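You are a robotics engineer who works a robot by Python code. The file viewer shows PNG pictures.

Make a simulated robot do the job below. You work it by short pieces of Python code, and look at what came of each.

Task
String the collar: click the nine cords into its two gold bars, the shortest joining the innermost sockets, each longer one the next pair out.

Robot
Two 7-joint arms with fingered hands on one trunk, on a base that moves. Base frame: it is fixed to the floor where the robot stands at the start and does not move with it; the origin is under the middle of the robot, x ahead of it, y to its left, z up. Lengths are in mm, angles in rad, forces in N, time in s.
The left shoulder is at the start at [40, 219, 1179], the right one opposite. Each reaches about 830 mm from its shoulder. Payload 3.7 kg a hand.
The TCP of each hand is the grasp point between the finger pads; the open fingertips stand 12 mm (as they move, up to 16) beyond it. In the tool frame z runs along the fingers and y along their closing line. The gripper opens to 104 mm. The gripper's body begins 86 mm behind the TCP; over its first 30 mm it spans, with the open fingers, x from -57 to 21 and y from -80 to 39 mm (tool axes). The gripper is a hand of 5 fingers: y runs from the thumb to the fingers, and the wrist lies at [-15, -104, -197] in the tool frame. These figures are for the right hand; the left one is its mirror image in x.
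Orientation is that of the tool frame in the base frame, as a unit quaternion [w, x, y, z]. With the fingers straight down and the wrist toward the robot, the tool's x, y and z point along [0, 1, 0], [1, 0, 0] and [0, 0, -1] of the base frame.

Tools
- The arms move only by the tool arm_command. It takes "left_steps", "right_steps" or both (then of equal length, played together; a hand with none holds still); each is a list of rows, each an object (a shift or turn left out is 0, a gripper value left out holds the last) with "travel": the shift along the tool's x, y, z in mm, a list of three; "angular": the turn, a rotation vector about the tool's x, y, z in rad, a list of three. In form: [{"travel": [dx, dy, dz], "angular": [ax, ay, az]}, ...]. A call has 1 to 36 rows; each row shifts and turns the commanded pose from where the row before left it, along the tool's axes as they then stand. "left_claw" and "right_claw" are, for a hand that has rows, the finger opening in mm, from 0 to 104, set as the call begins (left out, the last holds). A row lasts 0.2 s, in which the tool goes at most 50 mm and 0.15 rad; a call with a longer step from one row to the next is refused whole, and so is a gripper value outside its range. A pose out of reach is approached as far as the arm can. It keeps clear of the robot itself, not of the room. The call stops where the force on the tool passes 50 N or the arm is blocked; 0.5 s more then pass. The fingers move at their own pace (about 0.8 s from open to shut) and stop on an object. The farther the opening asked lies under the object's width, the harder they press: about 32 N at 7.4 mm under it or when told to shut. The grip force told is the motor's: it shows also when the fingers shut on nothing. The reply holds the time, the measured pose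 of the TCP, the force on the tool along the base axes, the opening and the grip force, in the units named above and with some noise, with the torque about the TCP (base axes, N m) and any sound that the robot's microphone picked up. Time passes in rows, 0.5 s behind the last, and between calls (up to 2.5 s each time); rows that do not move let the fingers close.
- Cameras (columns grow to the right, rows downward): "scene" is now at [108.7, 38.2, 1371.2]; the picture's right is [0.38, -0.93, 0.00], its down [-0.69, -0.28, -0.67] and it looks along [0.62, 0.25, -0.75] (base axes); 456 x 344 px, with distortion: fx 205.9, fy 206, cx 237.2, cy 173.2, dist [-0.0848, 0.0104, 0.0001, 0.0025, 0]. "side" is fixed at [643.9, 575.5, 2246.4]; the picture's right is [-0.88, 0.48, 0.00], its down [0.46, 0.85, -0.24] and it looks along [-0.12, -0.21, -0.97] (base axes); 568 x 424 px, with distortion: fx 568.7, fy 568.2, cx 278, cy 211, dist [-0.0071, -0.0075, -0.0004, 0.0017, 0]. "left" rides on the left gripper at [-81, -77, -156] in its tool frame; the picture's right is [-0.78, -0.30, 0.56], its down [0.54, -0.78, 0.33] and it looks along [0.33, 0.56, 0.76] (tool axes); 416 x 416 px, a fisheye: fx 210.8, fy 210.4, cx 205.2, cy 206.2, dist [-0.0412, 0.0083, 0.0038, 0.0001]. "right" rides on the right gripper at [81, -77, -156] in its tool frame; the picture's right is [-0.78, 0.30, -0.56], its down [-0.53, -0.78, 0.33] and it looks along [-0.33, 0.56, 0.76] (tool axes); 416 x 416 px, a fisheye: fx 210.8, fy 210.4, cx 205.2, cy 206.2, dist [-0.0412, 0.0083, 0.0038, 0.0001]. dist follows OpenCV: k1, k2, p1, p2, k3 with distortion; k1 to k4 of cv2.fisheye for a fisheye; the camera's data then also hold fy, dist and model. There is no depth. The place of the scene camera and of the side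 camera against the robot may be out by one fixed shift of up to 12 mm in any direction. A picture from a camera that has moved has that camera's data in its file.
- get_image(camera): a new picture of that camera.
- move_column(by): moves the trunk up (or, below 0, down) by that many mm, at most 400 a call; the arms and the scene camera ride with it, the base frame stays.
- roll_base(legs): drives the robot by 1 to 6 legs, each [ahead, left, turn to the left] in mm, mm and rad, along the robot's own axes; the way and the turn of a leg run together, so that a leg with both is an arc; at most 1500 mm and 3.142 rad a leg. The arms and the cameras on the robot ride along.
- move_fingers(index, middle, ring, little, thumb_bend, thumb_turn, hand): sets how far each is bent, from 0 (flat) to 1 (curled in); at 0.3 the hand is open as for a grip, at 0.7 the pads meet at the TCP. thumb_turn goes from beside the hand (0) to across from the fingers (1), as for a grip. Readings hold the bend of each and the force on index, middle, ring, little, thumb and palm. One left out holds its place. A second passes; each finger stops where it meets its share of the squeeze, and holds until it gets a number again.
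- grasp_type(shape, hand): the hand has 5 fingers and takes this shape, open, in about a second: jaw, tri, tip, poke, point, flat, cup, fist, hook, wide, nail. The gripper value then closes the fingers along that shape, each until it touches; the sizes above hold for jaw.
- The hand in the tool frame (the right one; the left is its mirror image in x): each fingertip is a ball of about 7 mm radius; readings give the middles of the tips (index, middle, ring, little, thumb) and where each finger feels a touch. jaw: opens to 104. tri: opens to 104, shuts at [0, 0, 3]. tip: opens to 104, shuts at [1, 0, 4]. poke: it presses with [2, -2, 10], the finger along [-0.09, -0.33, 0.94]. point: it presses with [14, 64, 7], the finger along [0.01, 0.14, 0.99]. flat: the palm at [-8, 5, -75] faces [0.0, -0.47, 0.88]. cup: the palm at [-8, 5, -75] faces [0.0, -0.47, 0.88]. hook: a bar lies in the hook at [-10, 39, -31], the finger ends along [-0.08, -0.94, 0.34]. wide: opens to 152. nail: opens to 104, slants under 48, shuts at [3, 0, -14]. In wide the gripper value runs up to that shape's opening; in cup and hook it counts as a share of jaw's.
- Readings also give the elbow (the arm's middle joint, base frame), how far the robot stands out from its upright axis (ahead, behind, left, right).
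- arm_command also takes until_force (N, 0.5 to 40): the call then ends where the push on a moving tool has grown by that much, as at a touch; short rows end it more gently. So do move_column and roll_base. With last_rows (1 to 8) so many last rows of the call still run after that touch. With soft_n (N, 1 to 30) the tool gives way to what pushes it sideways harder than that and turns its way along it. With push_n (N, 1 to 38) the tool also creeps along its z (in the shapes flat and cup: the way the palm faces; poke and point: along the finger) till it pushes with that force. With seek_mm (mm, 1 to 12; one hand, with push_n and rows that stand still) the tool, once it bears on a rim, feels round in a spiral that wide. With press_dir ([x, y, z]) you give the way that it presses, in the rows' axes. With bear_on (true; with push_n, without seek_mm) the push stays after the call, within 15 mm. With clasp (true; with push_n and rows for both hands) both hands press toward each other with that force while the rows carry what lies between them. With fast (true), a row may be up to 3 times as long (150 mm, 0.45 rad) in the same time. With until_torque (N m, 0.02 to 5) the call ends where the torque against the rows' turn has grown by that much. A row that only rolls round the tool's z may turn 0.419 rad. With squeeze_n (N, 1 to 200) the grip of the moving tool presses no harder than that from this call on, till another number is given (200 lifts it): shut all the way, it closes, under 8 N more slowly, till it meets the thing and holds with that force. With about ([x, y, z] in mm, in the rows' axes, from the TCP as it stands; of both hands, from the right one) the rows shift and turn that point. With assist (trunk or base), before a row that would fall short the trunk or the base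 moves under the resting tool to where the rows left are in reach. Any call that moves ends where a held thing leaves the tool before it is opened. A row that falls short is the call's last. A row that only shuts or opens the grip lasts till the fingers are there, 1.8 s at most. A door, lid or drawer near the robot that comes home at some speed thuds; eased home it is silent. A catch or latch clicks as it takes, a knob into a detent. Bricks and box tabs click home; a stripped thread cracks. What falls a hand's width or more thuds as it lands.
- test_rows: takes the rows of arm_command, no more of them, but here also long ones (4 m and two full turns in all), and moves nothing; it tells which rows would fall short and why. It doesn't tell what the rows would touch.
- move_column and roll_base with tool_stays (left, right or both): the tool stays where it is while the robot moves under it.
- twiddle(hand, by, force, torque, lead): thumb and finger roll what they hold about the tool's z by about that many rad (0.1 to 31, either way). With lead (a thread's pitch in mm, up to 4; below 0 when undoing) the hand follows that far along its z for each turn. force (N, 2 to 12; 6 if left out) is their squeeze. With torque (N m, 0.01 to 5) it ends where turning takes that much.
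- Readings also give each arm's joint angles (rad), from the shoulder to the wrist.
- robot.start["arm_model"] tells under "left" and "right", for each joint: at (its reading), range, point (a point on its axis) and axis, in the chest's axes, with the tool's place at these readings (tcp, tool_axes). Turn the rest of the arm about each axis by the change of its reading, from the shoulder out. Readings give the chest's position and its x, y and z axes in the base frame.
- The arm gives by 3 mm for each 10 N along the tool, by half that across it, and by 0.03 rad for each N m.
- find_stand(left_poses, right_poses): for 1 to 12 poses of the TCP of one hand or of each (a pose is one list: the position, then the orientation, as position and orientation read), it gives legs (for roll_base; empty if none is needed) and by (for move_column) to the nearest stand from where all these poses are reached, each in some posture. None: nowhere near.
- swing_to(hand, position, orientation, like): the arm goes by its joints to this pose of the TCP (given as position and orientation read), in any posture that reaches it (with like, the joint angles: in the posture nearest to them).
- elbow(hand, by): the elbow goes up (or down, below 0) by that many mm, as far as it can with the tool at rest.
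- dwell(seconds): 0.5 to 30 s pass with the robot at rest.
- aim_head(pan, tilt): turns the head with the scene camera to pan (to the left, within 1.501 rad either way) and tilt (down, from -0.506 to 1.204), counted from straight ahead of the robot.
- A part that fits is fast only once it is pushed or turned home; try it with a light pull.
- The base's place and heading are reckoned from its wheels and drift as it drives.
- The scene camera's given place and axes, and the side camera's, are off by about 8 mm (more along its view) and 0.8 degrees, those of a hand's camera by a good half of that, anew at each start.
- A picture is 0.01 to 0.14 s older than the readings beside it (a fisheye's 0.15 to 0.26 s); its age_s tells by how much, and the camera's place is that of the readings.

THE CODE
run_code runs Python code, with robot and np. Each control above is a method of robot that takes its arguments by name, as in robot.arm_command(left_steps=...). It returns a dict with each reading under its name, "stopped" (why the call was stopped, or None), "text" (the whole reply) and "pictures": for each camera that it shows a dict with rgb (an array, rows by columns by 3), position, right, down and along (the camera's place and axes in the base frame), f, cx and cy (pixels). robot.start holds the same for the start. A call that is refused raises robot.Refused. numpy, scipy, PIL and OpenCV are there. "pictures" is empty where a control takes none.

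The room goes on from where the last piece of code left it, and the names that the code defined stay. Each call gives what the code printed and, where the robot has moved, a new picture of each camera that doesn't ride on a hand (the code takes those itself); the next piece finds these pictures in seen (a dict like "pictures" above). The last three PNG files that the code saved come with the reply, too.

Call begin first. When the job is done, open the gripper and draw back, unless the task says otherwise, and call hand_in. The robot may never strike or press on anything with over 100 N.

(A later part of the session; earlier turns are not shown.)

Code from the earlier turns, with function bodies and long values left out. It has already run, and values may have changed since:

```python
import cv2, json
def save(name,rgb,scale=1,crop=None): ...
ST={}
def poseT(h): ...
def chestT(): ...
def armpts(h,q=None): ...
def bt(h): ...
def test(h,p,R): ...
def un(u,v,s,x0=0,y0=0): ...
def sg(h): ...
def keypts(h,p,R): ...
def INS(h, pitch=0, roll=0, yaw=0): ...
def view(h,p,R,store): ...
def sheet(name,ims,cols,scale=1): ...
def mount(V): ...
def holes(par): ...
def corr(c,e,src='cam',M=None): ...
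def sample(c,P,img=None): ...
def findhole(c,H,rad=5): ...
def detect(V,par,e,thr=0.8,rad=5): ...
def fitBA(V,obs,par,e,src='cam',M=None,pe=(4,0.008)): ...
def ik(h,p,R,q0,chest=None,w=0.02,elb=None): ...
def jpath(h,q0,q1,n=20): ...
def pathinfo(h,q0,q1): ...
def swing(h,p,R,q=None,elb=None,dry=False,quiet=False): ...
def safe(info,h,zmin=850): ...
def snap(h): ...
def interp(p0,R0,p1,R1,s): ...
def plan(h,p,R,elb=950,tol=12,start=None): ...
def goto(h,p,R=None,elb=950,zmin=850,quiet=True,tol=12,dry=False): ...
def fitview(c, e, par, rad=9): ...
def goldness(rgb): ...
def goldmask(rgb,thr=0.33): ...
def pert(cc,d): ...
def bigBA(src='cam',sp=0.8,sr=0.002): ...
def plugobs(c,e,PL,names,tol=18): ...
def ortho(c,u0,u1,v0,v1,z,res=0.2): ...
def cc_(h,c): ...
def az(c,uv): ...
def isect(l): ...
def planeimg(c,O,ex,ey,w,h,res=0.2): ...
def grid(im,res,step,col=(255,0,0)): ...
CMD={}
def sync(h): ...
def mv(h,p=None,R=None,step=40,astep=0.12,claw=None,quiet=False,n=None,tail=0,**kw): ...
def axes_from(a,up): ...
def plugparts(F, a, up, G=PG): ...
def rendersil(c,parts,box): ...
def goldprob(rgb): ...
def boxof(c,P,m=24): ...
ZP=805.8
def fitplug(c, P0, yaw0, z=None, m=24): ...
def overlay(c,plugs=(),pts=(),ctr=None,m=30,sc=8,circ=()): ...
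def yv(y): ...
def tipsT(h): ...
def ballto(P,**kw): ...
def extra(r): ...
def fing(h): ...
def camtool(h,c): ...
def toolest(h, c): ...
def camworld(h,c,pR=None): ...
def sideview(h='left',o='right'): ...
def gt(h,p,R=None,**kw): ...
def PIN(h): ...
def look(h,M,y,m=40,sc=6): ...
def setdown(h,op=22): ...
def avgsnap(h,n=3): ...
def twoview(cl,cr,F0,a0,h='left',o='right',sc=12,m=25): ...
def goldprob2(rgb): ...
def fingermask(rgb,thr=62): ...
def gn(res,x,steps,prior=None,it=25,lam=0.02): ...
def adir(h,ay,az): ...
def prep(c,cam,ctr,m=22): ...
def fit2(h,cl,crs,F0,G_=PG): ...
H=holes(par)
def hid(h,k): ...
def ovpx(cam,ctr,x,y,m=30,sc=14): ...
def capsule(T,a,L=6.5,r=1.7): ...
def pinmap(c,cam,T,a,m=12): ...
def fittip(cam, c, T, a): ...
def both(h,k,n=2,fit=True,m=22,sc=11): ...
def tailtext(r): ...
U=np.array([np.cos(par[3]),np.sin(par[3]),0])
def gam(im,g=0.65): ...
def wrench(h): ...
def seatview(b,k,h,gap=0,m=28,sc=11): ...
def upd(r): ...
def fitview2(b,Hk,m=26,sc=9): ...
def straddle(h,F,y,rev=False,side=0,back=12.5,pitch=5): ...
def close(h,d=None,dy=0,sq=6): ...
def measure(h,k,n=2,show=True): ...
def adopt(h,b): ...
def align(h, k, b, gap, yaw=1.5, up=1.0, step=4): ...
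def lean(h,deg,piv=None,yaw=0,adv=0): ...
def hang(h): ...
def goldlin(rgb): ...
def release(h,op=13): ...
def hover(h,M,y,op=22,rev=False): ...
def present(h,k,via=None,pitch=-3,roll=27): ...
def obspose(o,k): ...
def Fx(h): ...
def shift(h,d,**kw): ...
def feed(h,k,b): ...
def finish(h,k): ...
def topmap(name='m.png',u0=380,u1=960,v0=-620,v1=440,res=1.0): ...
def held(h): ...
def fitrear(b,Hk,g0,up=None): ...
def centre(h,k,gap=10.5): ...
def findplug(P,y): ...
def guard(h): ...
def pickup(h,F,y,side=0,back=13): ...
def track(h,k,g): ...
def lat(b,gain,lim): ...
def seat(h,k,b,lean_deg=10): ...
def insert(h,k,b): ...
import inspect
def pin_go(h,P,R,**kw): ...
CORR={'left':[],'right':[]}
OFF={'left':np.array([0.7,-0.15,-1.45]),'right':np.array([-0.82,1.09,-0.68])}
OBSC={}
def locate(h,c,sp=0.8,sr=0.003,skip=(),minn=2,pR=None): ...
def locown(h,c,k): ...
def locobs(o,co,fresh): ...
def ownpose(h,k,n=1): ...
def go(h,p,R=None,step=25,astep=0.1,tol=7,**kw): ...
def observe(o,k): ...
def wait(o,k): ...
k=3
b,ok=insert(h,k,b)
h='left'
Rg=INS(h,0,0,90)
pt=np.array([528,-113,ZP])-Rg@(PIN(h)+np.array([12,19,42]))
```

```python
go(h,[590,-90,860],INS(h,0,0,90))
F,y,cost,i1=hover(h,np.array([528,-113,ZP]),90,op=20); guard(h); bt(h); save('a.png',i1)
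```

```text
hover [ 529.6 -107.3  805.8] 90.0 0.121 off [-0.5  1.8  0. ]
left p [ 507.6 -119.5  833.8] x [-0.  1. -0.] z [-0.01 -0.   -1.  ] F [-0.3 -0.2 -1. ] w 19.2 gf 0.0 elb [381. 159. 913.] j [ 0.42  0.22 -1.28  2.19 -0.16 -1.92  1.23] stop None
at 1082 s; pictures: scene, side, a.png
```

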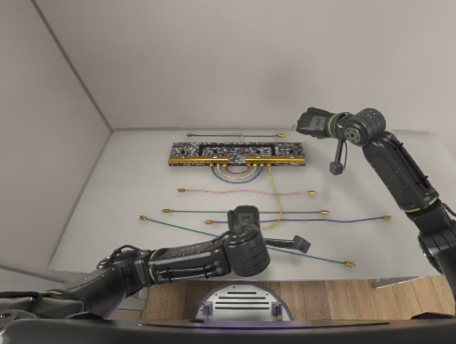

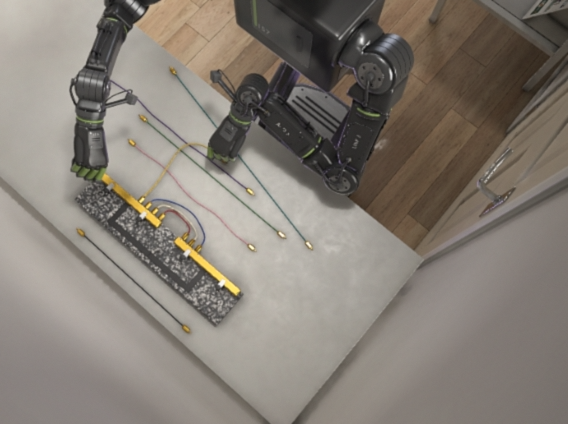

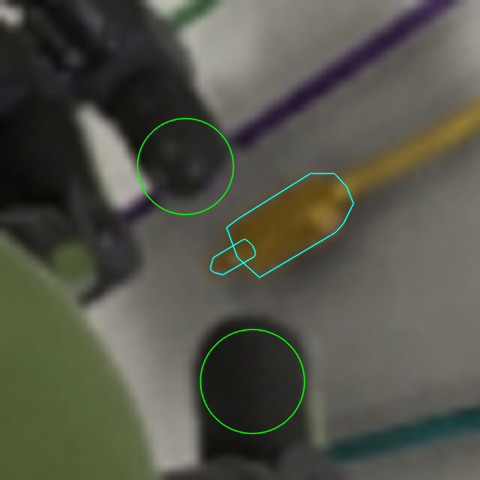

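```python
upd(robot.elbow(hand='left',by=25)); bt(h)
pickup(h,F,y,side=1.5); bt(h)
```

```text
left p [ 507.8 -120.6  834.4] x [-0.  1.  0.] z [-0.  0. -1.] F [0.2 0.7 0.8] w 19.2 gf 0.1 elb [413. 173. 932.] j [ 0.55  0.25 -1.39  2.19 -0.05 -1.94  1.38] stop None
straddle [ 530.3 -106.2  805.8] 88.7 0.094 plug off pinch (tool) [ 1.4  3.  -0. ] z 798.4 None
z at table 794.7 w 5.2 touch [[-0.5, 3.5, -9.0], [-2.8, -6.8, -10.0]]
left p [ 528.7 -116.5  806.2] x [0.01 1.   0.  ] z [-0.01  0.   -1.  ] F [-0.2  1.2 -0.7] w 5.2 gf 6.7 elb [411. 185. 934.] j [ 0.55  0.29 -1.39  2.11 -0.03 -1.8   1.38] stop None
at 1093 s; pictures: scene, side, a.png
```

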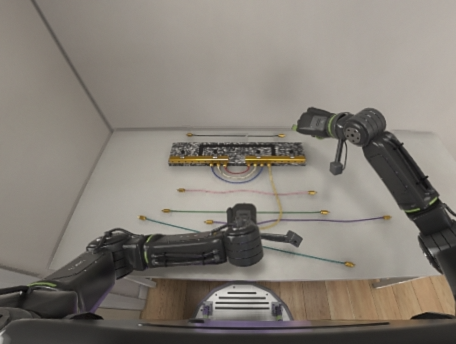

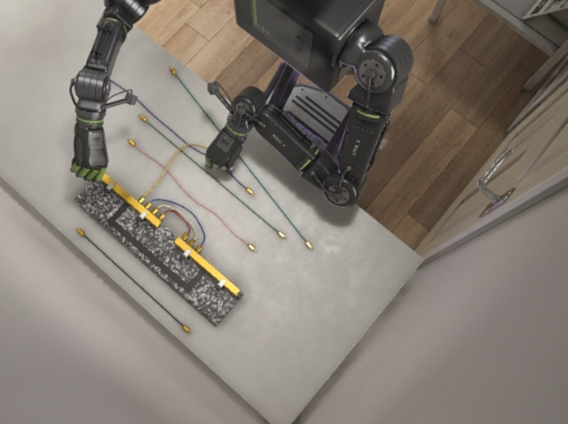

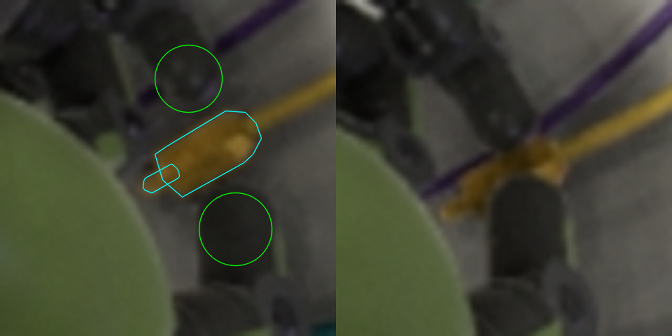

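```python
mv(h,CMD[h][0]+[0,0,30],step=6,quiet=True); held(h); c=snap(h); save('a.png',gam(c['rgb']),2)
```

```text
at 1095 s; pictures: scene, side, a.png
```

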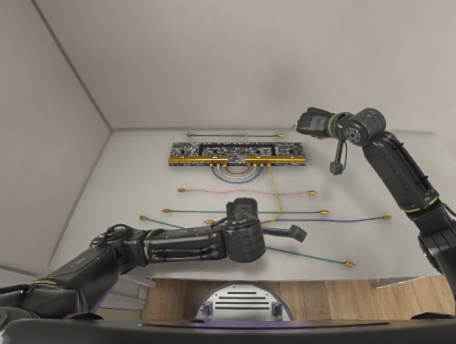

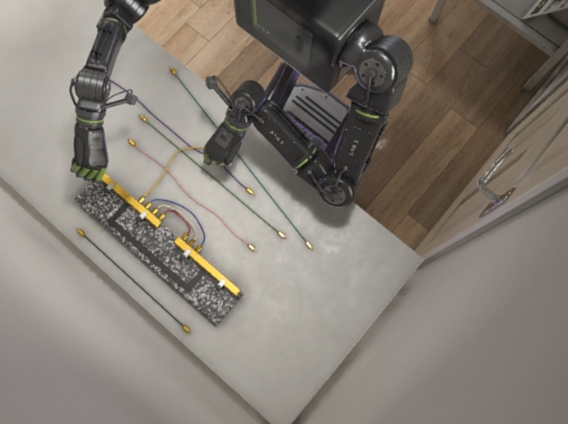

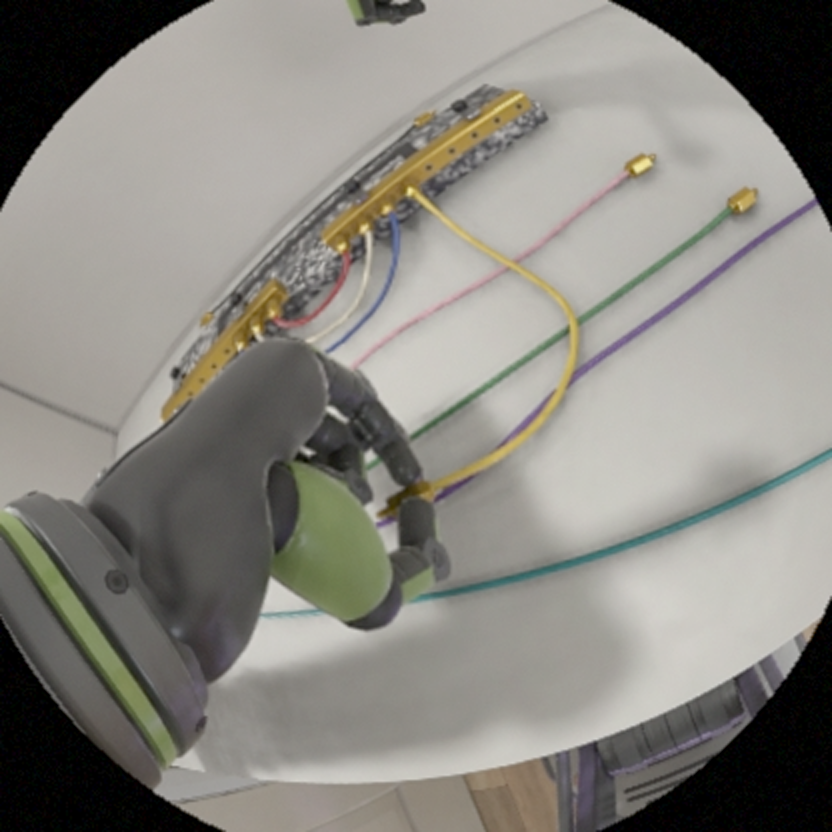

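```python
k=3
pin_go(h,[590,-50,872],INS(h,0,0,88),step=20); held(h)
pin_go(h,[650,10,862],INS(h,0,3,78),step=20); held(h)
pin_go(h,[688,H[k][1]+7,845],INS(h,0,5,65),step=15); held(h)
present(h,k); held(h); bt(h)
observe('right',k); bt('right')
b=centre(h,k); save('a.png',b['im']); topmap('m.png',480,900,-480,260,0.8)
print([np.round(x[2],2) for x in CORR[h]])
```

```text
left p [727.1  19.5 820.6] x [ 1.   -0.02 -0.05] z [-0.05 -0.46 -0.89] F [-0.4 -0.5  0.3] w 5.0 gf 6.3 elb [ 464.  237. 1003.] j [ 0.8   0.44 -0.71  0.87  1.91 -1.4  -1.59] stop None
right p [867.8 -84.5 907.2] x [-0.42  0.02 -0.91] z [ 0.9  -0.05 -0.42] F [-1.2 -0.6 -0.4] w 13.4 gf 0.0 elb [ 472. -375.  980.] j [ 0.76  0.21 -0.9   1.35  0.41 -0.51 -1.  ] stop None
tip-hole [-11.78   3.99  -2.28] yaw/up [6.6 4.1] L 27.5 | miss 0.09 sc 0.93 0.93 cost 8 | tool tip [ 16.4  -2.9 -13.5] dir [ 0.98 -0.07 -0.17] | holes 3 1 ok True
tip-hole [-10.95  -1.17   0.42] yaw/up [5.4 5.1] L 27.2 | miss 0.10 sc 0.93 0.88 cost 5 | tool tip [ 16.1  -2.5 -13.7] dir [ 0.98 -0.05 -0.17] | holes 3 1 ok True
[array([-0.03, -0.26, -1.35]), array([ 0.43,  0.25, -0.72])]
at 1113 s; pictures: scene, side, a.png, m.png
```

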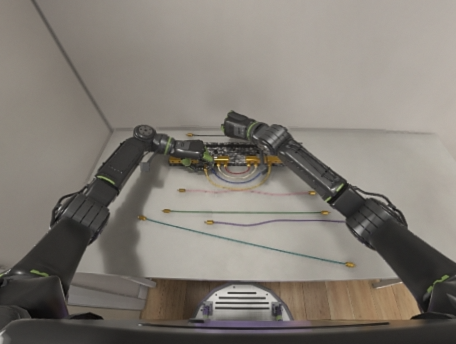

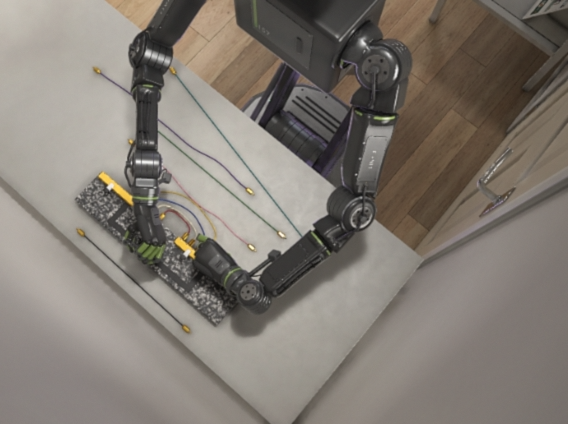

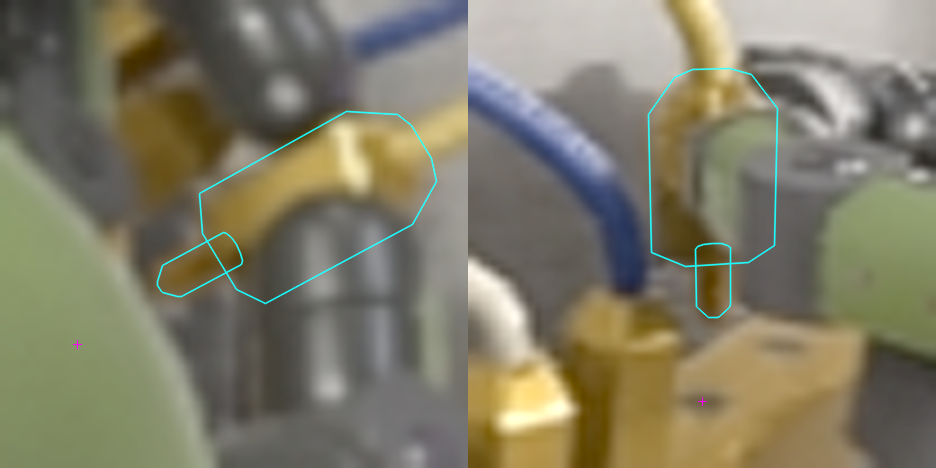

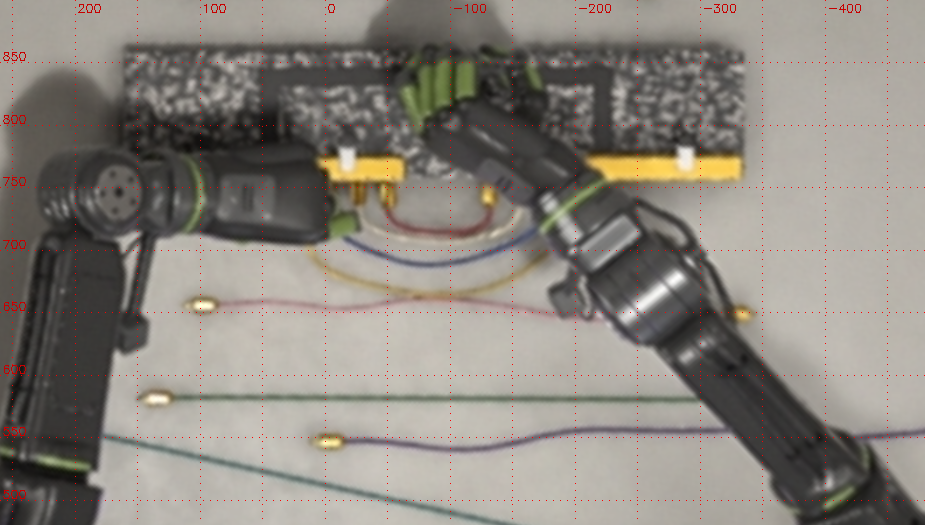

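```python
print(OBSC['right'][2]); b,ok=insert(h,k,b); print(ok); print(np.round(np.mean([x[2] for x in CORR[h]],0),2),np.round(np.std([x[2] for x in CORR[h]],0),2))
```

```text
[3]
before feed [-2.71  0.31  0.13]
  depth [0.21 0.25 0.71] F [-1.3  0.2 -0.2] T [ 0.01 -0.04 -0.01]
  depth [ 1.12 -0.23  1.15] F [-1.8  1.1 -0.7] T [-0.04  0.01  0.01]
  gap 5.5 (-2.8,-1.4) back 12.2 F -0.5,-0.1,-0.4 n3,1
  gap 5.3 (-2.0,-1.2) back 12.0 F -2.4,0.3,-1.5 n3,1
  gap 5.4 (-2.0,-0.4) back 11.7 F 0.2,-0.5,-2.0 n3,1
  gap 5.2 (-1.1,-0.9) back 11.5 F -2.6,-0.6,-0.3 n3,1
  gap 4.5 (-1.2,-1.0) back 12.0 F -3.8,-2.0,-2.1 n3,1
  gap 3.8 (-2.0,-0.6) back 12.0 F -4.6,-1.1,-3.6 n3,1
  gap 3.3 (-1.2,-0.7) back 11.7 F -5.8,-3.5,-2.8 n3,1
  gap 2.9 (-1.3,-1.4) back 11.7 F -7.7,-2.8,-1.8 n3,1
  gap 0.5 (-1.1,-0.9) back 11.6 F -5.6,-3.2,-2.0 n3,1
   SOUND: heard: snap
  gap -0.6 (-0.6,-1.1) back 11.7 F -5.9,-3.5,-2.9 n3,1
hand [ 2.7  5.8 27.1] snapped True
home push -6.2 pull F [ 2.7 -1.5 -2.4] T [-0.03  0.03 -0.03]
released F [ 0.1 -0.1  0.1] T [-0.03  0.01  0.  ] 13.7 None
True
[ 0.1  -0.58 -1.28] [0.36 0.58 0.51]
at 1145 s; pictures: scene, side, a.png
```

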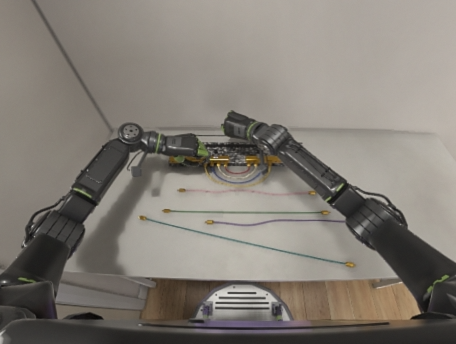

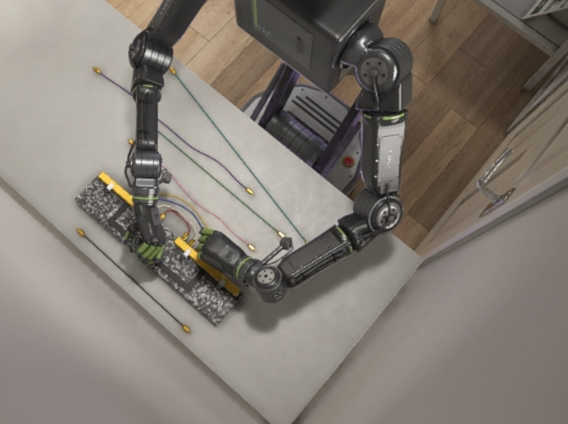

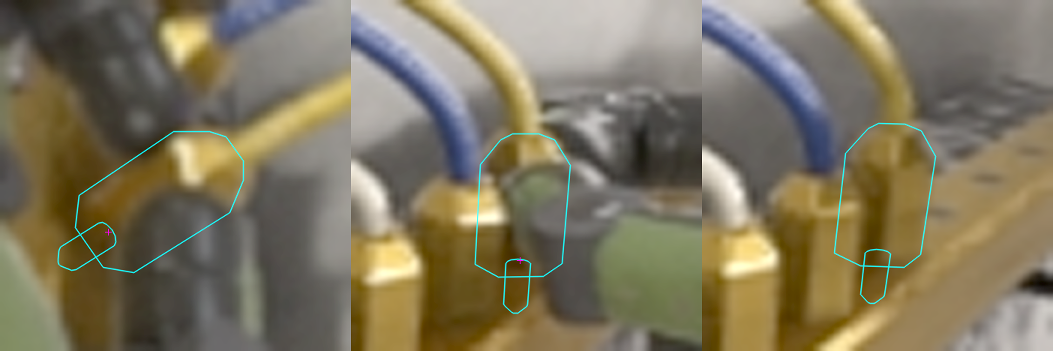

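```python
OFF['left']=np.array([0.2,-0.4,-1.3])
wait('right',3); go('right',[770,-270,975],INS('right',30,0,-50),tol=12)
go('left',[735,90,910],INS('left',25,12,5)); go('left',[770,120,975],INS('left',30,0,50))
upd(robot.move_column(by=-70,tool_stays='both')); sync('left'); sync('right'); print(chestT()[0],ST['stopped']); guard('left'); guard('right'); bt('left'); bt('right')
for h,P,ys in(('left',[915,108,ZP],(90,120,135)),('right',[910,-260,ZP],(-90,-120,-135))):
    for y in ys:
        Rg=INS(h,0,0,y); q,e,pts=ik(h,np.array(P)-Rg@PIN(h),Rg,ST[h+'_joint angles'],elb=980); print(h,y,q.round(2),round(e,1),pts[3].round(0))
topmap('m.png',740,1000,-480,300,0.7)
```

```text
[ 208.42 -105.4  1128.6 ] None
left p [771.3 120.4 973.8] x [0.56 0.66 0.5 ] z [ 0.32  0.38 -0.87] F [ 0.8 -0.3  0.2] w 13.7 gf 0.0 elb [469. 218. 930.] j [ 0.78  0.36 -0.27  1.9   0.43 -1.73 -0.47] stop None
right p [ 770.4 -271.7  973.2] x [-0.56  0.66 -0.5 ] z [ 0.32 -0.38 -0.87] F [ 0.6  0.6 -0.9] w 13.4 gf 0.1 elb [ 489. -414.  940.] j [ 0.85  0.31 -0.45  1.88  0.37 -1.74 -0.3 ] stop None
left 90 [ 0.99  0.16 -0.35  0.76  0.3  -1.05  0.14] 0.0 [519. 154. 972.]
left 120 [ 1.   -0.15  0.22  0.69 -0.59 -1.11  0.56] 0.0 [522.  70. 977.]
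left 135 [ 1.1  -0.1  -0.07  0.48 -0.51 -1.2   1.  ] 0.0 [ 537.   80. 1005.]
right -90 [ 1.01  0.14 -0.6   0.8   0.36 -1.06  0.36] 0.0 [ 524. -358.  975.]
right -120 [ 1.02 -0.07 -0.36  0.67 -0.21 -1.22  0.86] 0.0 [ 527. -298.  980.]
right -135 [ 1.15 -0.19 -0.11  0.38 -0.55 -1.22  1.12] 0.1 [ 539. -263. 1019.]
at 1157 s; pictures: scene, side, m.png
```

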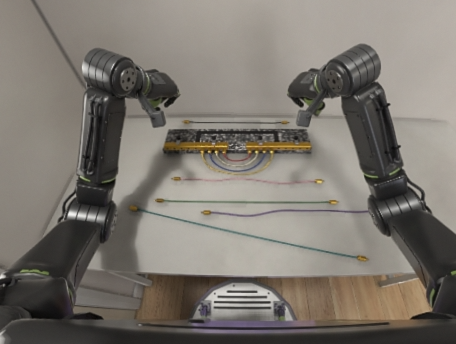

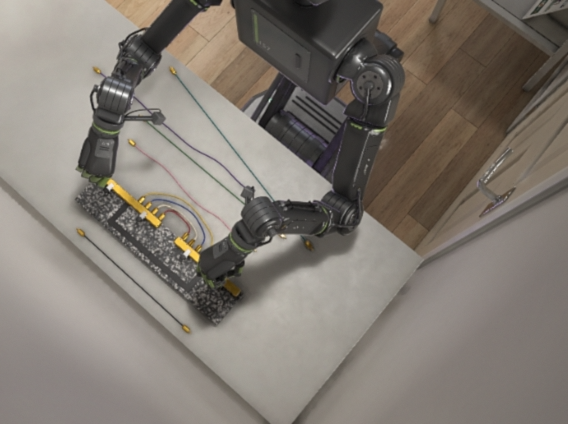

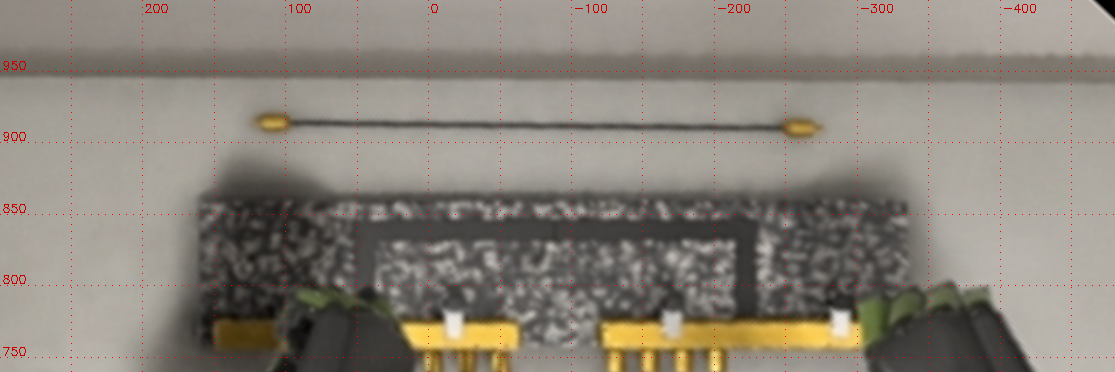

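```python
h='right'
go(h,[850,-255,885],INS(h,0,0,-90),claw=20); bt(h)
go('left',[880,20,935],INS('left',45,0,0),tol=12); bt('left')
cl=avgsnap('left',2); w=camworld('left',cl); p,R=poseT('right'); print(w['position'].round(0))
save('a.png',gam(cl['rgb']),2)
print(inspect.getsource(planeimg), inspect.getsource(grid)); fing('right')
```

```text
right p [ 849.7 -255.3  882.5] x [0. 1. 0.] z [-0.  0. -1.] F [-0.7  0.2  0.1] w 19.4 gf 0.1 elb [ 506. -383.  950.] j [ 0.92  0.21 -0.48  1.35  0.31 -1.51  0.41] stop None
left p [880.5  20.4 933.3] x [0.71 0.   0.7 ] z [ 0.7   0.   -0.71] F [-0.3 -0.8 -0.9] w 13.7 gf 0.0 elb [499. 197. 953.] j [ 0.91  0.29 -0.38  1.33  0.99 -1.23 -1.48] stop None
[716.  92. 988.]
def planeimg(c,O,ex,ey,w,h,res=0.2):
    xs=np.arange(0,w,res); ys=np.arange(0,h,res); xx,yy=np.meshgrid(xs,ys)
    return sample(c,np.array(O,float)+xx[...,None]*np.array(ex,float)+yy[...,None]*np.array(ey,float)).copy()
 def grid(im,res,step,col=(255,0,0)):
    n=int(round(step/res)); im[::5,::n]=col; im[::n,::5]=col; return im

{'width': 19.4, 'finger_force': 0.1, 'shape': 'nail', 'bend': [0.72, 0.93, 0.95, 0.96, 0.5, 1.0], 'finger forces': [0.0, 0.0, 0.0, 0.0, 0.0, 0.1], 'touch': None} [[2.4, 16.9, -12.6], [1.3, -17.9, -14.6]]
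at 1164 s; pictures: scene, side, a.png
```

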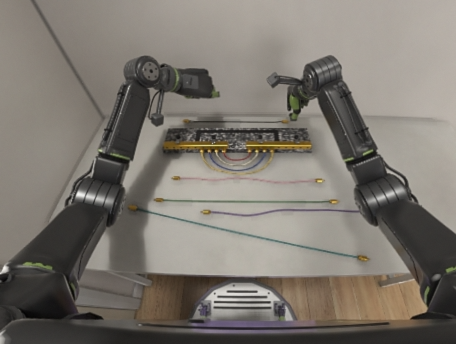

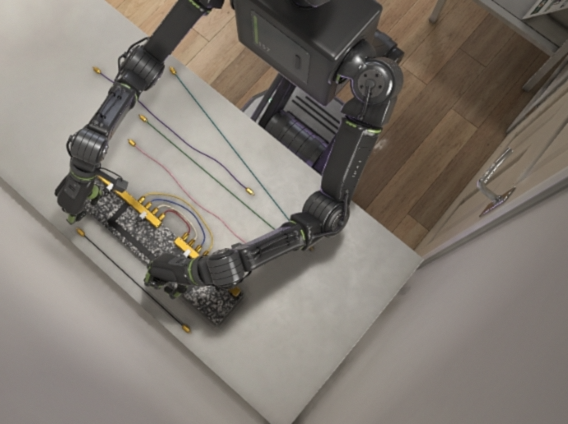

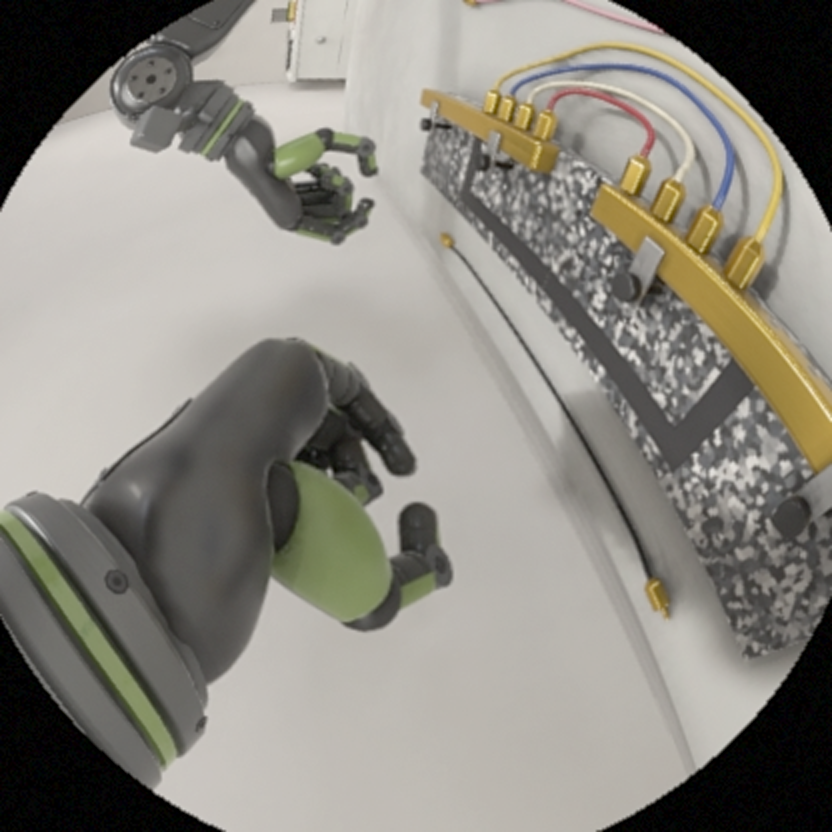

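```python
p,R=poseT('right')
im=gam(planeimg(w,p+R@np.array([6,-80,-110]),R[:,1],R[:,2],160,130,0.2)); grid(im,0.2,10); 
for i in range(0,160,20): cv2.putText(im,str(i-80),(int(i/0.2)+2,14),0,0.5,(0,0,255),1)
for i in range(0,130,20): cv2.putText(im,str(i-110),(2,int(i/0.2)+14),0,0.5,(0,0,255),1)
save('a.png',im)
ims=[]
for z in(800.3,821):
    im=gam(ortho(w,820,1000,-100,220,z,0.4)).copy()
    for u in range(820,1000,20): im[min(int((1000-u)/0.4),im.shape[0]-1),::5]=(255,0,0); cv2.putText(im,str(u),(2,int((1000-u)/0.4)-2),0,0.4,(200,0,0),1)
    ims.append(im)
save('b.png',np.vstack(ims))
```

```text
at 1164 s; pictures: a.png, b.png
```

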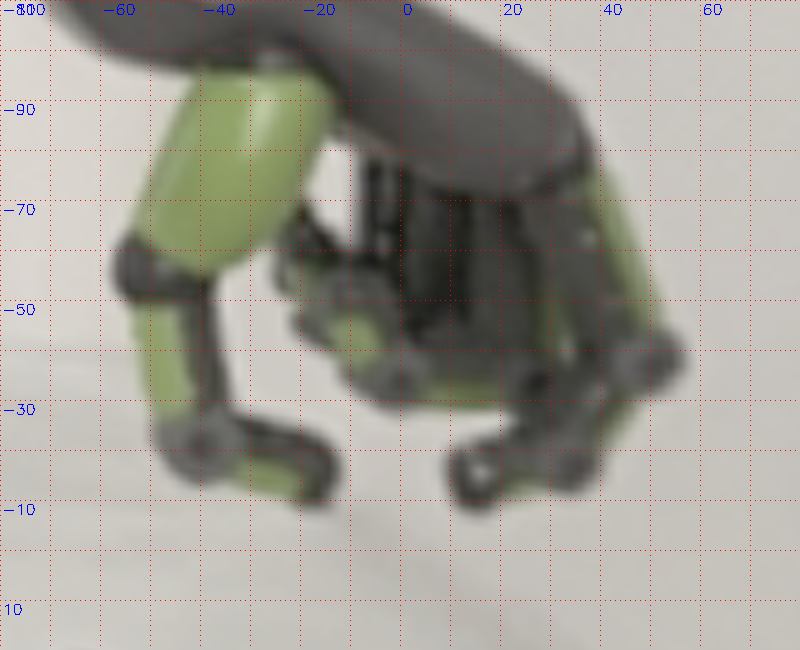

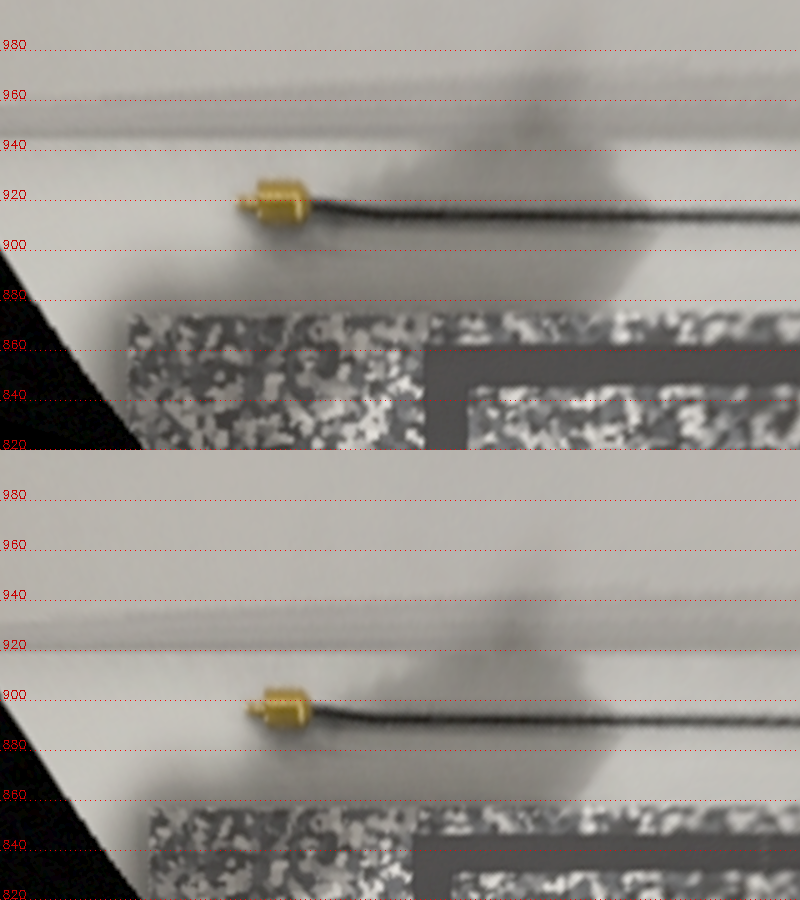

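```python
go('left',[800,110,930],INS('left',20,0,60),tol=12)
h='right'; s=1; M=np.array([910.4,-259.7,ZP]); Rg=INS(h,0,0,-130)
go(h,M-Rg@(PIN(h)+np.array([-12*s,19,42])),Rg,claw=26,tail=1); bt(h)
F,y,cost,im,p,R=look(h,M,-90); print(F.round(1),y,cost,(p-CMD[h][0]).round(1)); save('a.png',gam(im)); fing(h)
```

```text
right p [ 902.5 -240.4  833.6] x [0.65 0.76 0.01] z [ 0.    0.01 -1.  ] F [0.9 0.1 0.3] w 25.4 gf 0.0 elb [ 542. -297. 1007.] j [ 1.14 -0.05 -0.65  0.68 -0.02 -1.43  1.14] stop None
[ 910.4 -269.4  805.8] -90.53588834107134 0.08537928760051727 [ 1.4  0.4 -0.6]
{'width': 25.4, 'finger_force': 0.0, 'shape': 'nail', 'bend': [0.71, 0.93, 0.95, 0.96, 0.5, 1.0], 'finger forces': [0.1, 0.0, 0.1, 0.0, 0.0, 0.0], 'touch': None} [[3.3, 20.0, -12.2], [2.1, -20.3, -14.7]]
at 1171 s; pictures: scene, side, a.png
```

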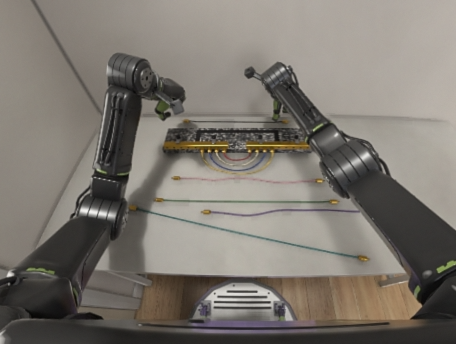

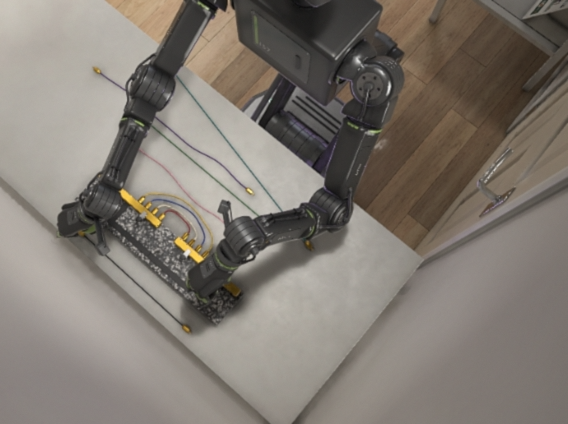

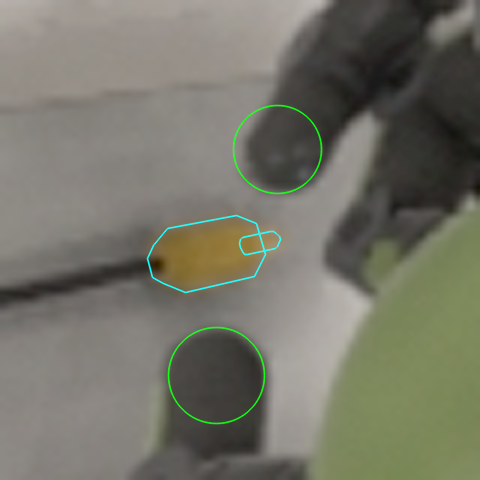

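```python
def turnplug(h,F,y,yh,back=12,op=20):
    Rg=INS(h,0,0,yh); C=F-back*yv(y); tgt=np.r_[C[:2],811]-Rg@PIN(h)-ERR
    r=mv(h,tgt+[0,0,26],Rg,step=4,until_force=2,quiet=True)
    if r['stopped']: raise RuntimeError('touch on the way in')
    r=mv(h,tgt,Rg,step=3,until_force=2,quiet=True)
    if r['stopped']: raise RuntimeError('touch on the way down')
    F1,y1,c1,i1,p,R=look(h,F-8*yv(y),y); print('before',F1.round(1),round(y1,1),round(c1,2),'pinch',(p+R@PIN(h)).round(1),wrench(h))
    mv(h,CMD[h][0]+[0,0,807.6-(p+R@PIN(h))[2]+0.8],step=1.5,until_force=1.5,quiet=True); print((poseT(h)[0]+poseT(h)[1]@PIN(h)).round(1),wrench(h))
    mv(h,claw=7,squeeze_n=3,tail=8,quiet=True); fing(h); c=snap(h); i2=overlay(camtool(h,c),[],ctr=np.array([0,0,-12.]),m=40,sc=6)
    mv(h,claw=op,tail=5,quiet=True)
    F2,y2,c2,i3,p,R=look(h,C,yh); print('after',F2.round(1),round(y2,1),round(c2,2))
    save('a.png',gam(np.hstack([i1,i2,i3])),0.7); return F2,y2,c2
ERR=np.array([1.0,0.3,0]); F2,y2,c2=turnplug(h,F,y,-130)
```

```text
right p [ 907.8 -259.8  817.7] x [0.65 0.76 0.  ] z [ 0.  0. -1.] F [-0.4  0.4 -0.5] w 25.2 gf 0.0 elb [ 540. -306. 1010.] j [ 1.14 -0.02 -0.68  0.62  0.03 -1.36  1.14] stop stopped in row 3 (right hand): the force on the tool changed by as much as was asked; the commanded pose now lies on the row's line, as far along as the tool got
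   err [ 0.1  0.2 20.7] [ 4. -1. -6.] {}
Traceback (most recent call last):
  File "code126", line 13, in <module>
    ERR=np.array([1.0,0.3,0]); F2,y2,c2=turnplug(h,F,y,-130)
                                        ~~~~~~~~^^^^^^^^^^^^
  File "code126", line 6, in turnplug
    if r['stopped']: raise RuntimeError('touch on the way down')
                     ^^^^^^^^^^^^^^^^^^^^^^^^^^^^^^^^^^^^^^^^^^^
RuntimeError: touch on the way down
at 1174 s; pictures: scene, side
```

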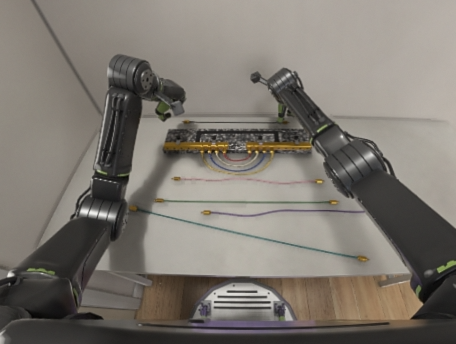

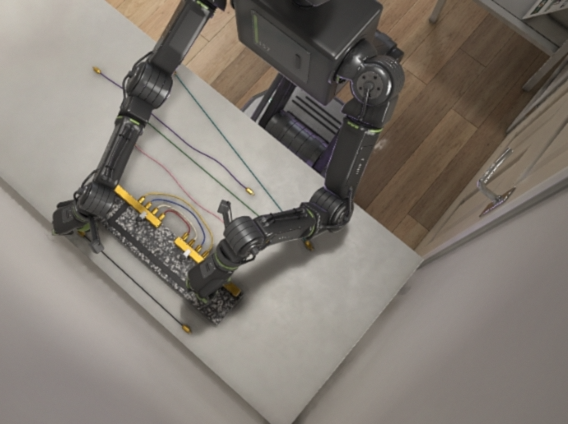

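```python
go('left',[905,-10,915],INS('left',40,0,0),tol=12); bt('left'); print(wrench('right'),ST.get('right_touch'))
cl=avgsnap('left',2); w=camworld('left',cl); print(w['position'].round(0))
save('b.png',gam(overlay(w,[],ctr=np.array([910,-260,830.]),m=60,sc=7)))
```

```text
left p [903.6 -11.5 914.1] x [ 0.77 -0.01  0.64] z [ 0.64  0.   -0.77] F [-0.5 -0.2  0.2] w 13.7 gf 0.1 elb [522. 162. 975.] j [ 1.01  0.19 -0.42  1.08  0.98 -1.2  -1.52] stop None
F [-1.5  0.   0.1] T [ 0.01 -0.06 -0.06] [[7.0, 56.2, -40.3], None, None, None, None]
[746.  61. 984.]
at 1178 s; pictures: scene, side, b.png
```

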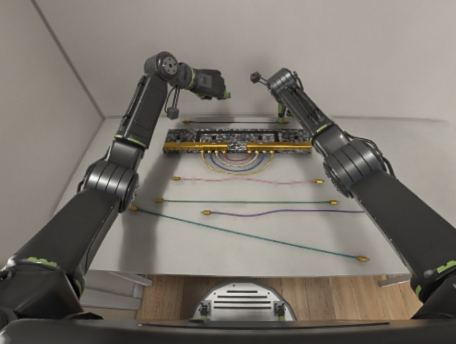

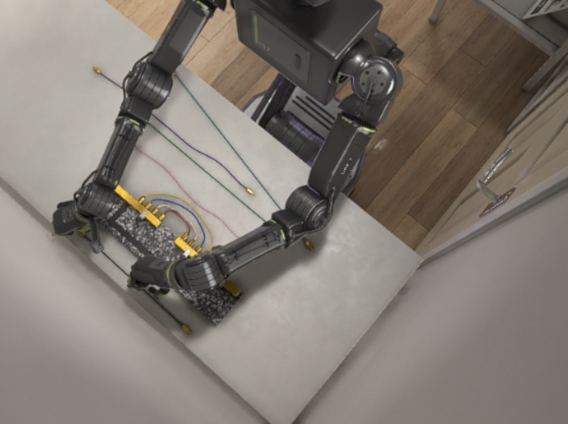

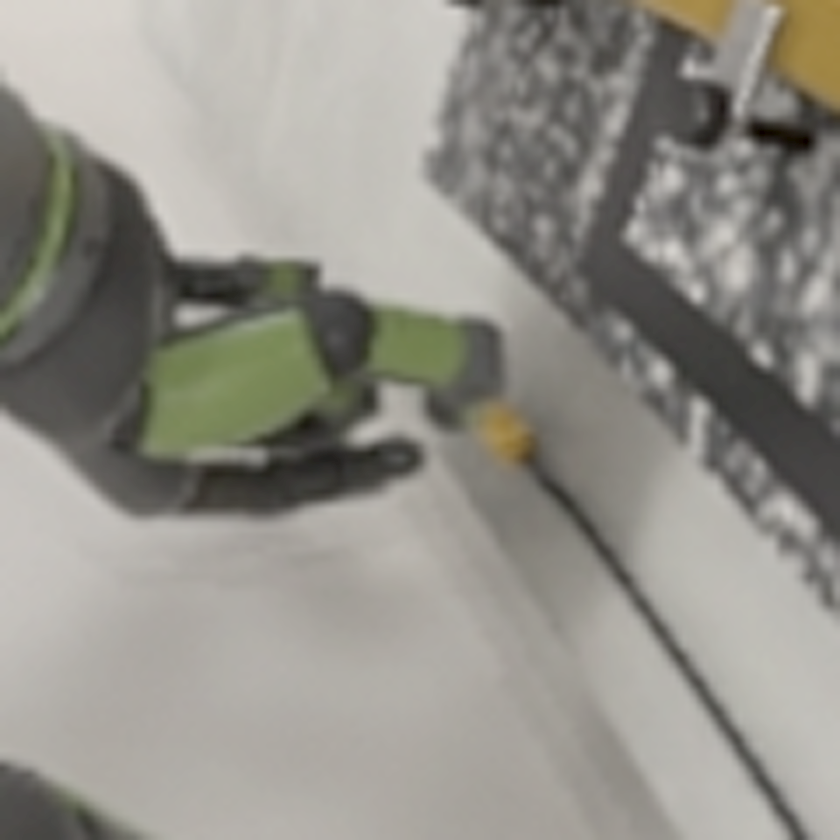

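```python
h='right'; shift(h,[-6,0,0]); go('left',[800,110,930],INS('left',20,0,60),tol=12)
def turnplug(h,F,y,yh,back=12,op=20,pitch=0,du=0):
    Rg=INS(h,pitch,0,yh); C=F-back*yv(y)+du*U; tgt=np.r_[C[:2],811]-Rg@PIN(h)
    mv(h,tgt+[-8,0,24],Rg,step=6,quiet=True,tail=2); e=(poseT(h)[0]-CMD[h][0])*[1,1,0]; print('err',e.round(1)); tgt=tgt-0.7*e
    r=mv(h,tgt+[0,0,22],Rg,step=2,until_force=2.5,quiet=True)
    if r['stopped']: raise RuntimeError('touch on the way in')
    r=mv(h,tgt,Rg,step=3,until_force=2.5,quiet=True)
    if r['stopped']: raise RuntimeError('touch on the way down')
    F1,y1,c1,i1,p,R=look(h,F-8*yv(y),y); print('before',F1.round(1),round(y1,1),round(c1,2),'pinch',(p+R@PIN(h)).round(1),wrench(h),ST.get(h+'_touch'))
    mv(h,CMD[h][0]+[0,0,807.6-(p+R@PIN(h))[2]+1.0],step=1.5,until_force=2,quiet=True); print((poseT(h)[0]+poseT(h)[1]@PIN(h)).round(1),wrench(h))
    mv(h,claw=7,squeeze_n=3,tail=8,quiet=True); fing(h); c=snap(h); i2=overlay(camtool(h,c),[],ctr=np.array([0,0,-12.]),m=40,sc=6)
    shift(h,[-3,0,0]); mv(h,claw=op,tail=5,quiet=True)
    F2,y2,c2,i3,p,R=look(h,C,yh); print('after',F2.round(1),round(y2,1),round(c2,2))
    save('a.png',gam(np.hstack([i1,i2,i3])),0.7); return F2,y2,c2
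F2,y2,c2=turnplug(h,F,y,-138,back=11.5,pitch=-5,du=-0.5); bt(h)
```

```text
err [1. 0. 0.]
before [ 910.6 -268.8  805.8] -89.8 0.06 pinch [ 910.9 -256.8  811.5] F [ 0.1 -0.4 -0.6] T [ 0.01 -0.    0.01] None
[ 910.1 -257.3  809.8] F [ 0.3  0.2 -0.3] T [ 0.01 -0.03  0.02]
{'width': 6.7, 'finger_force': 1.9, 'shape': 'nail', 'bend': [0.75, 0.96, 0.98, 0.99, 0.5, 1.0], 'finger forces': [2.8, 0.0, 0.0, 0.1, 2.6, 0.0], 'touch': [[-0.1, 4.8, -9.4], None, None, None, [1.9, -7.6, -12.5]]} [[3.2, 9.3, -12.8], [2.4, -13.9, -15.5]]
after [ 897.1 -270.3  805.8] -115.4 0.08
right p [ 905.7 -258.4  795. ] x [0.74 0.67 0.08] z [ 0.06  0.05 -1.  ] F [-0.4  0.1  0.9] w 20.0 gf 0.1 elb [ 537. -311. 1002.] j [ 1.11 -0.01 -0.74  0.63  0.05 -1.34  1.34] stop None
at 1195 s; pictures: scene, side, a.png
```

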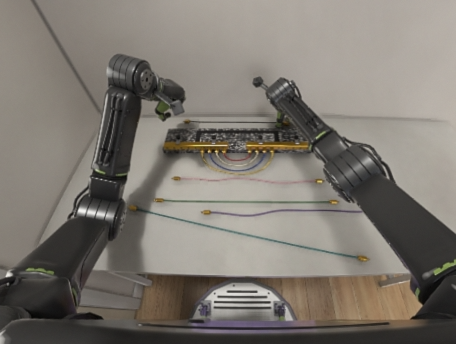

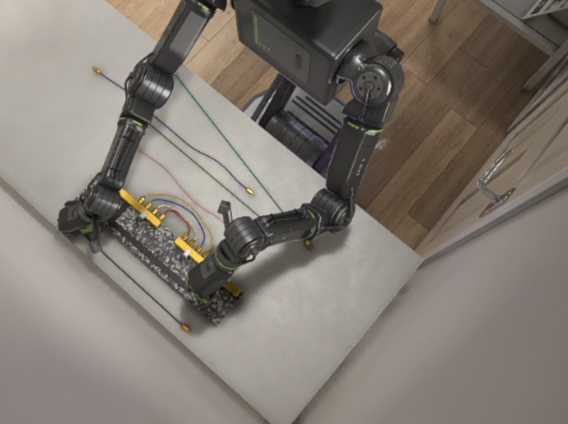

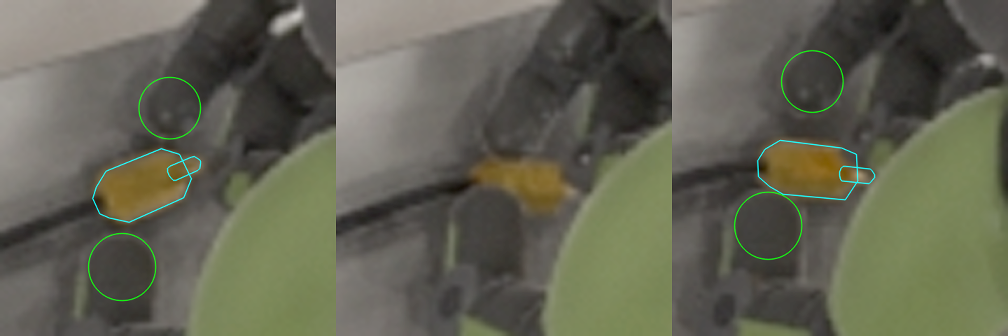

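```python
FR,yR=F2.copy(),y2
mv('right',CMD['right'][0]+[-2,0,38],step=6,until_force=3,quiet=True)
h='left'; s=-1; M=np.array([914.6,107.9,ZP])
for yh,pt in((142,-6),(138,-5),(142,-8)):
    Rg=INS(h,pt,0,yh); q,e,pts=ik(h,M-Rg@PIN(h),Rg,ST[h+'_joint angles'],elb=1000); print(yh,pt,q.round(2),round(e,1),pts[3].round(0))
Rg=INS(h,0,0,125)
go(h,[850,110,880],INS(h,0,0,105),claw=26)
go(h,M-Rg@(PIN(h)+np.array([-12*s,21,42])),Rg,tail=1); bt(h)
F,y,cost,im,p,R=look(h,M,90); print(F.round(1),y,cost,(p-CMD[h][0]).round(1)); save('a.png',gam(im)); fing(h)
```

```text
142 -6 [ 1.06 -0.02 -0.32  0.59 -0.28 -1.26  1.21] 0.0 [532.  99. 989.]
138 -5 [ 1.06 -0.22  0.38  0.62 -0.87 -1.13  0.92] 0.0 [526.  50. 989.]
142 -8 [ 1.05 -0.25  0.47  0.65 -0.96 -1.11  0.97] 0.0 [523.  41. 987.]
left p [901.2  87.1 831.5] x [-0.57  0.82  0.  ] z [-0.  0. -1.] F [0.2 0.6 0.2] w 25.0 gf 0.1 elb [523. 121. 980.] j [ 1.03  0.05 -0.46  0.86 -0.08 -1.41  0.9 ] stop None
[916.  112.9 805.8] 88.12016176645342 0.060302481055259705 [-1.9 -1.1 -2.4]
{'width': 25.0, 'finger_force': 0.1, 'shape': 'nail', 'bend': [0.71, 0.93, 0.95, 0.96, 0.5, 1.0], 'finger forces': [0.0, 0.0, 0.0, 0.0, 0.0, 0.0], 'touch': None} [[-1.0, 20.6, -13.7], [-2.2, -21.2, -14.6]]
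at 1202 s; pictures: scene, side, a.png
```

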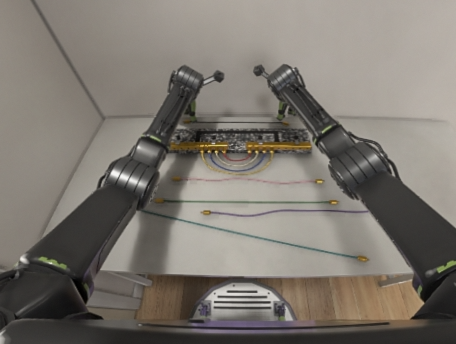

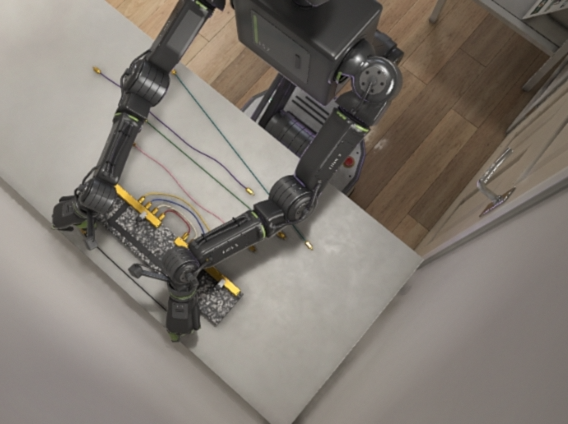

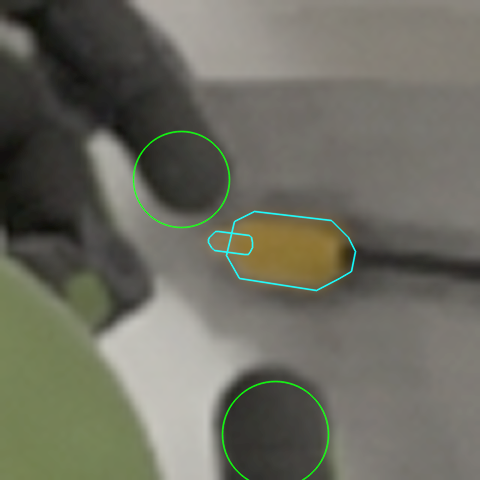

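```python
Rg=INS(h,-7,0,142); go(h,np.array([898,98,842])-Rg@PIN(h),Rg)
F2,y2,c2=turnplug(h,F,y,142,back=12,pitch=-7,du=-1); bt(h)
```

```text
err [-1.8 -1.2 -0. ]
before [916.6 112.4 805.8] 88.1 0.06 pinch [915.7 100.2 809.5] F [ 0.2 -0.4  0.1] T [ 0.02 -0.03  0.03] None
[915.5 100.5 808.7] F [-0.2 -1.1  0.3] T [ 0.03  0.02 -0.05]
{'width': 7.8, 'finger_force': 3.3, 'shape': 'nail', 'bend': [0.75, 0.97, 0.99, 0.99, 0.5, 1.0], 'finger forces': [1.9, 0.0, 0.0, 0.1, 2.4, 0.1], 'touch': [[0.2, 4.4, -10.1], None, None, None, [-1.4, -7.5, -13.2]]} [[-4.1, 9.1, -13.3], [-2.8, -13.2, -16.1]]
after [902.9 113.9 805.8] 122.6 0.08
left p [911.4 101.7 793.7] x [-0.78  0.62 -0.11] z [ 0.09 -0.07 -0.99] F [-1.   0.9  0. ] w 20.3 gf 0.0 elb [528. 108. 983.] j [ 1.04  0.01 -0.42  0.68 -0.2  -1.31  1.24] stop None
at 1214 s; pictures: scene, side, a.png
```

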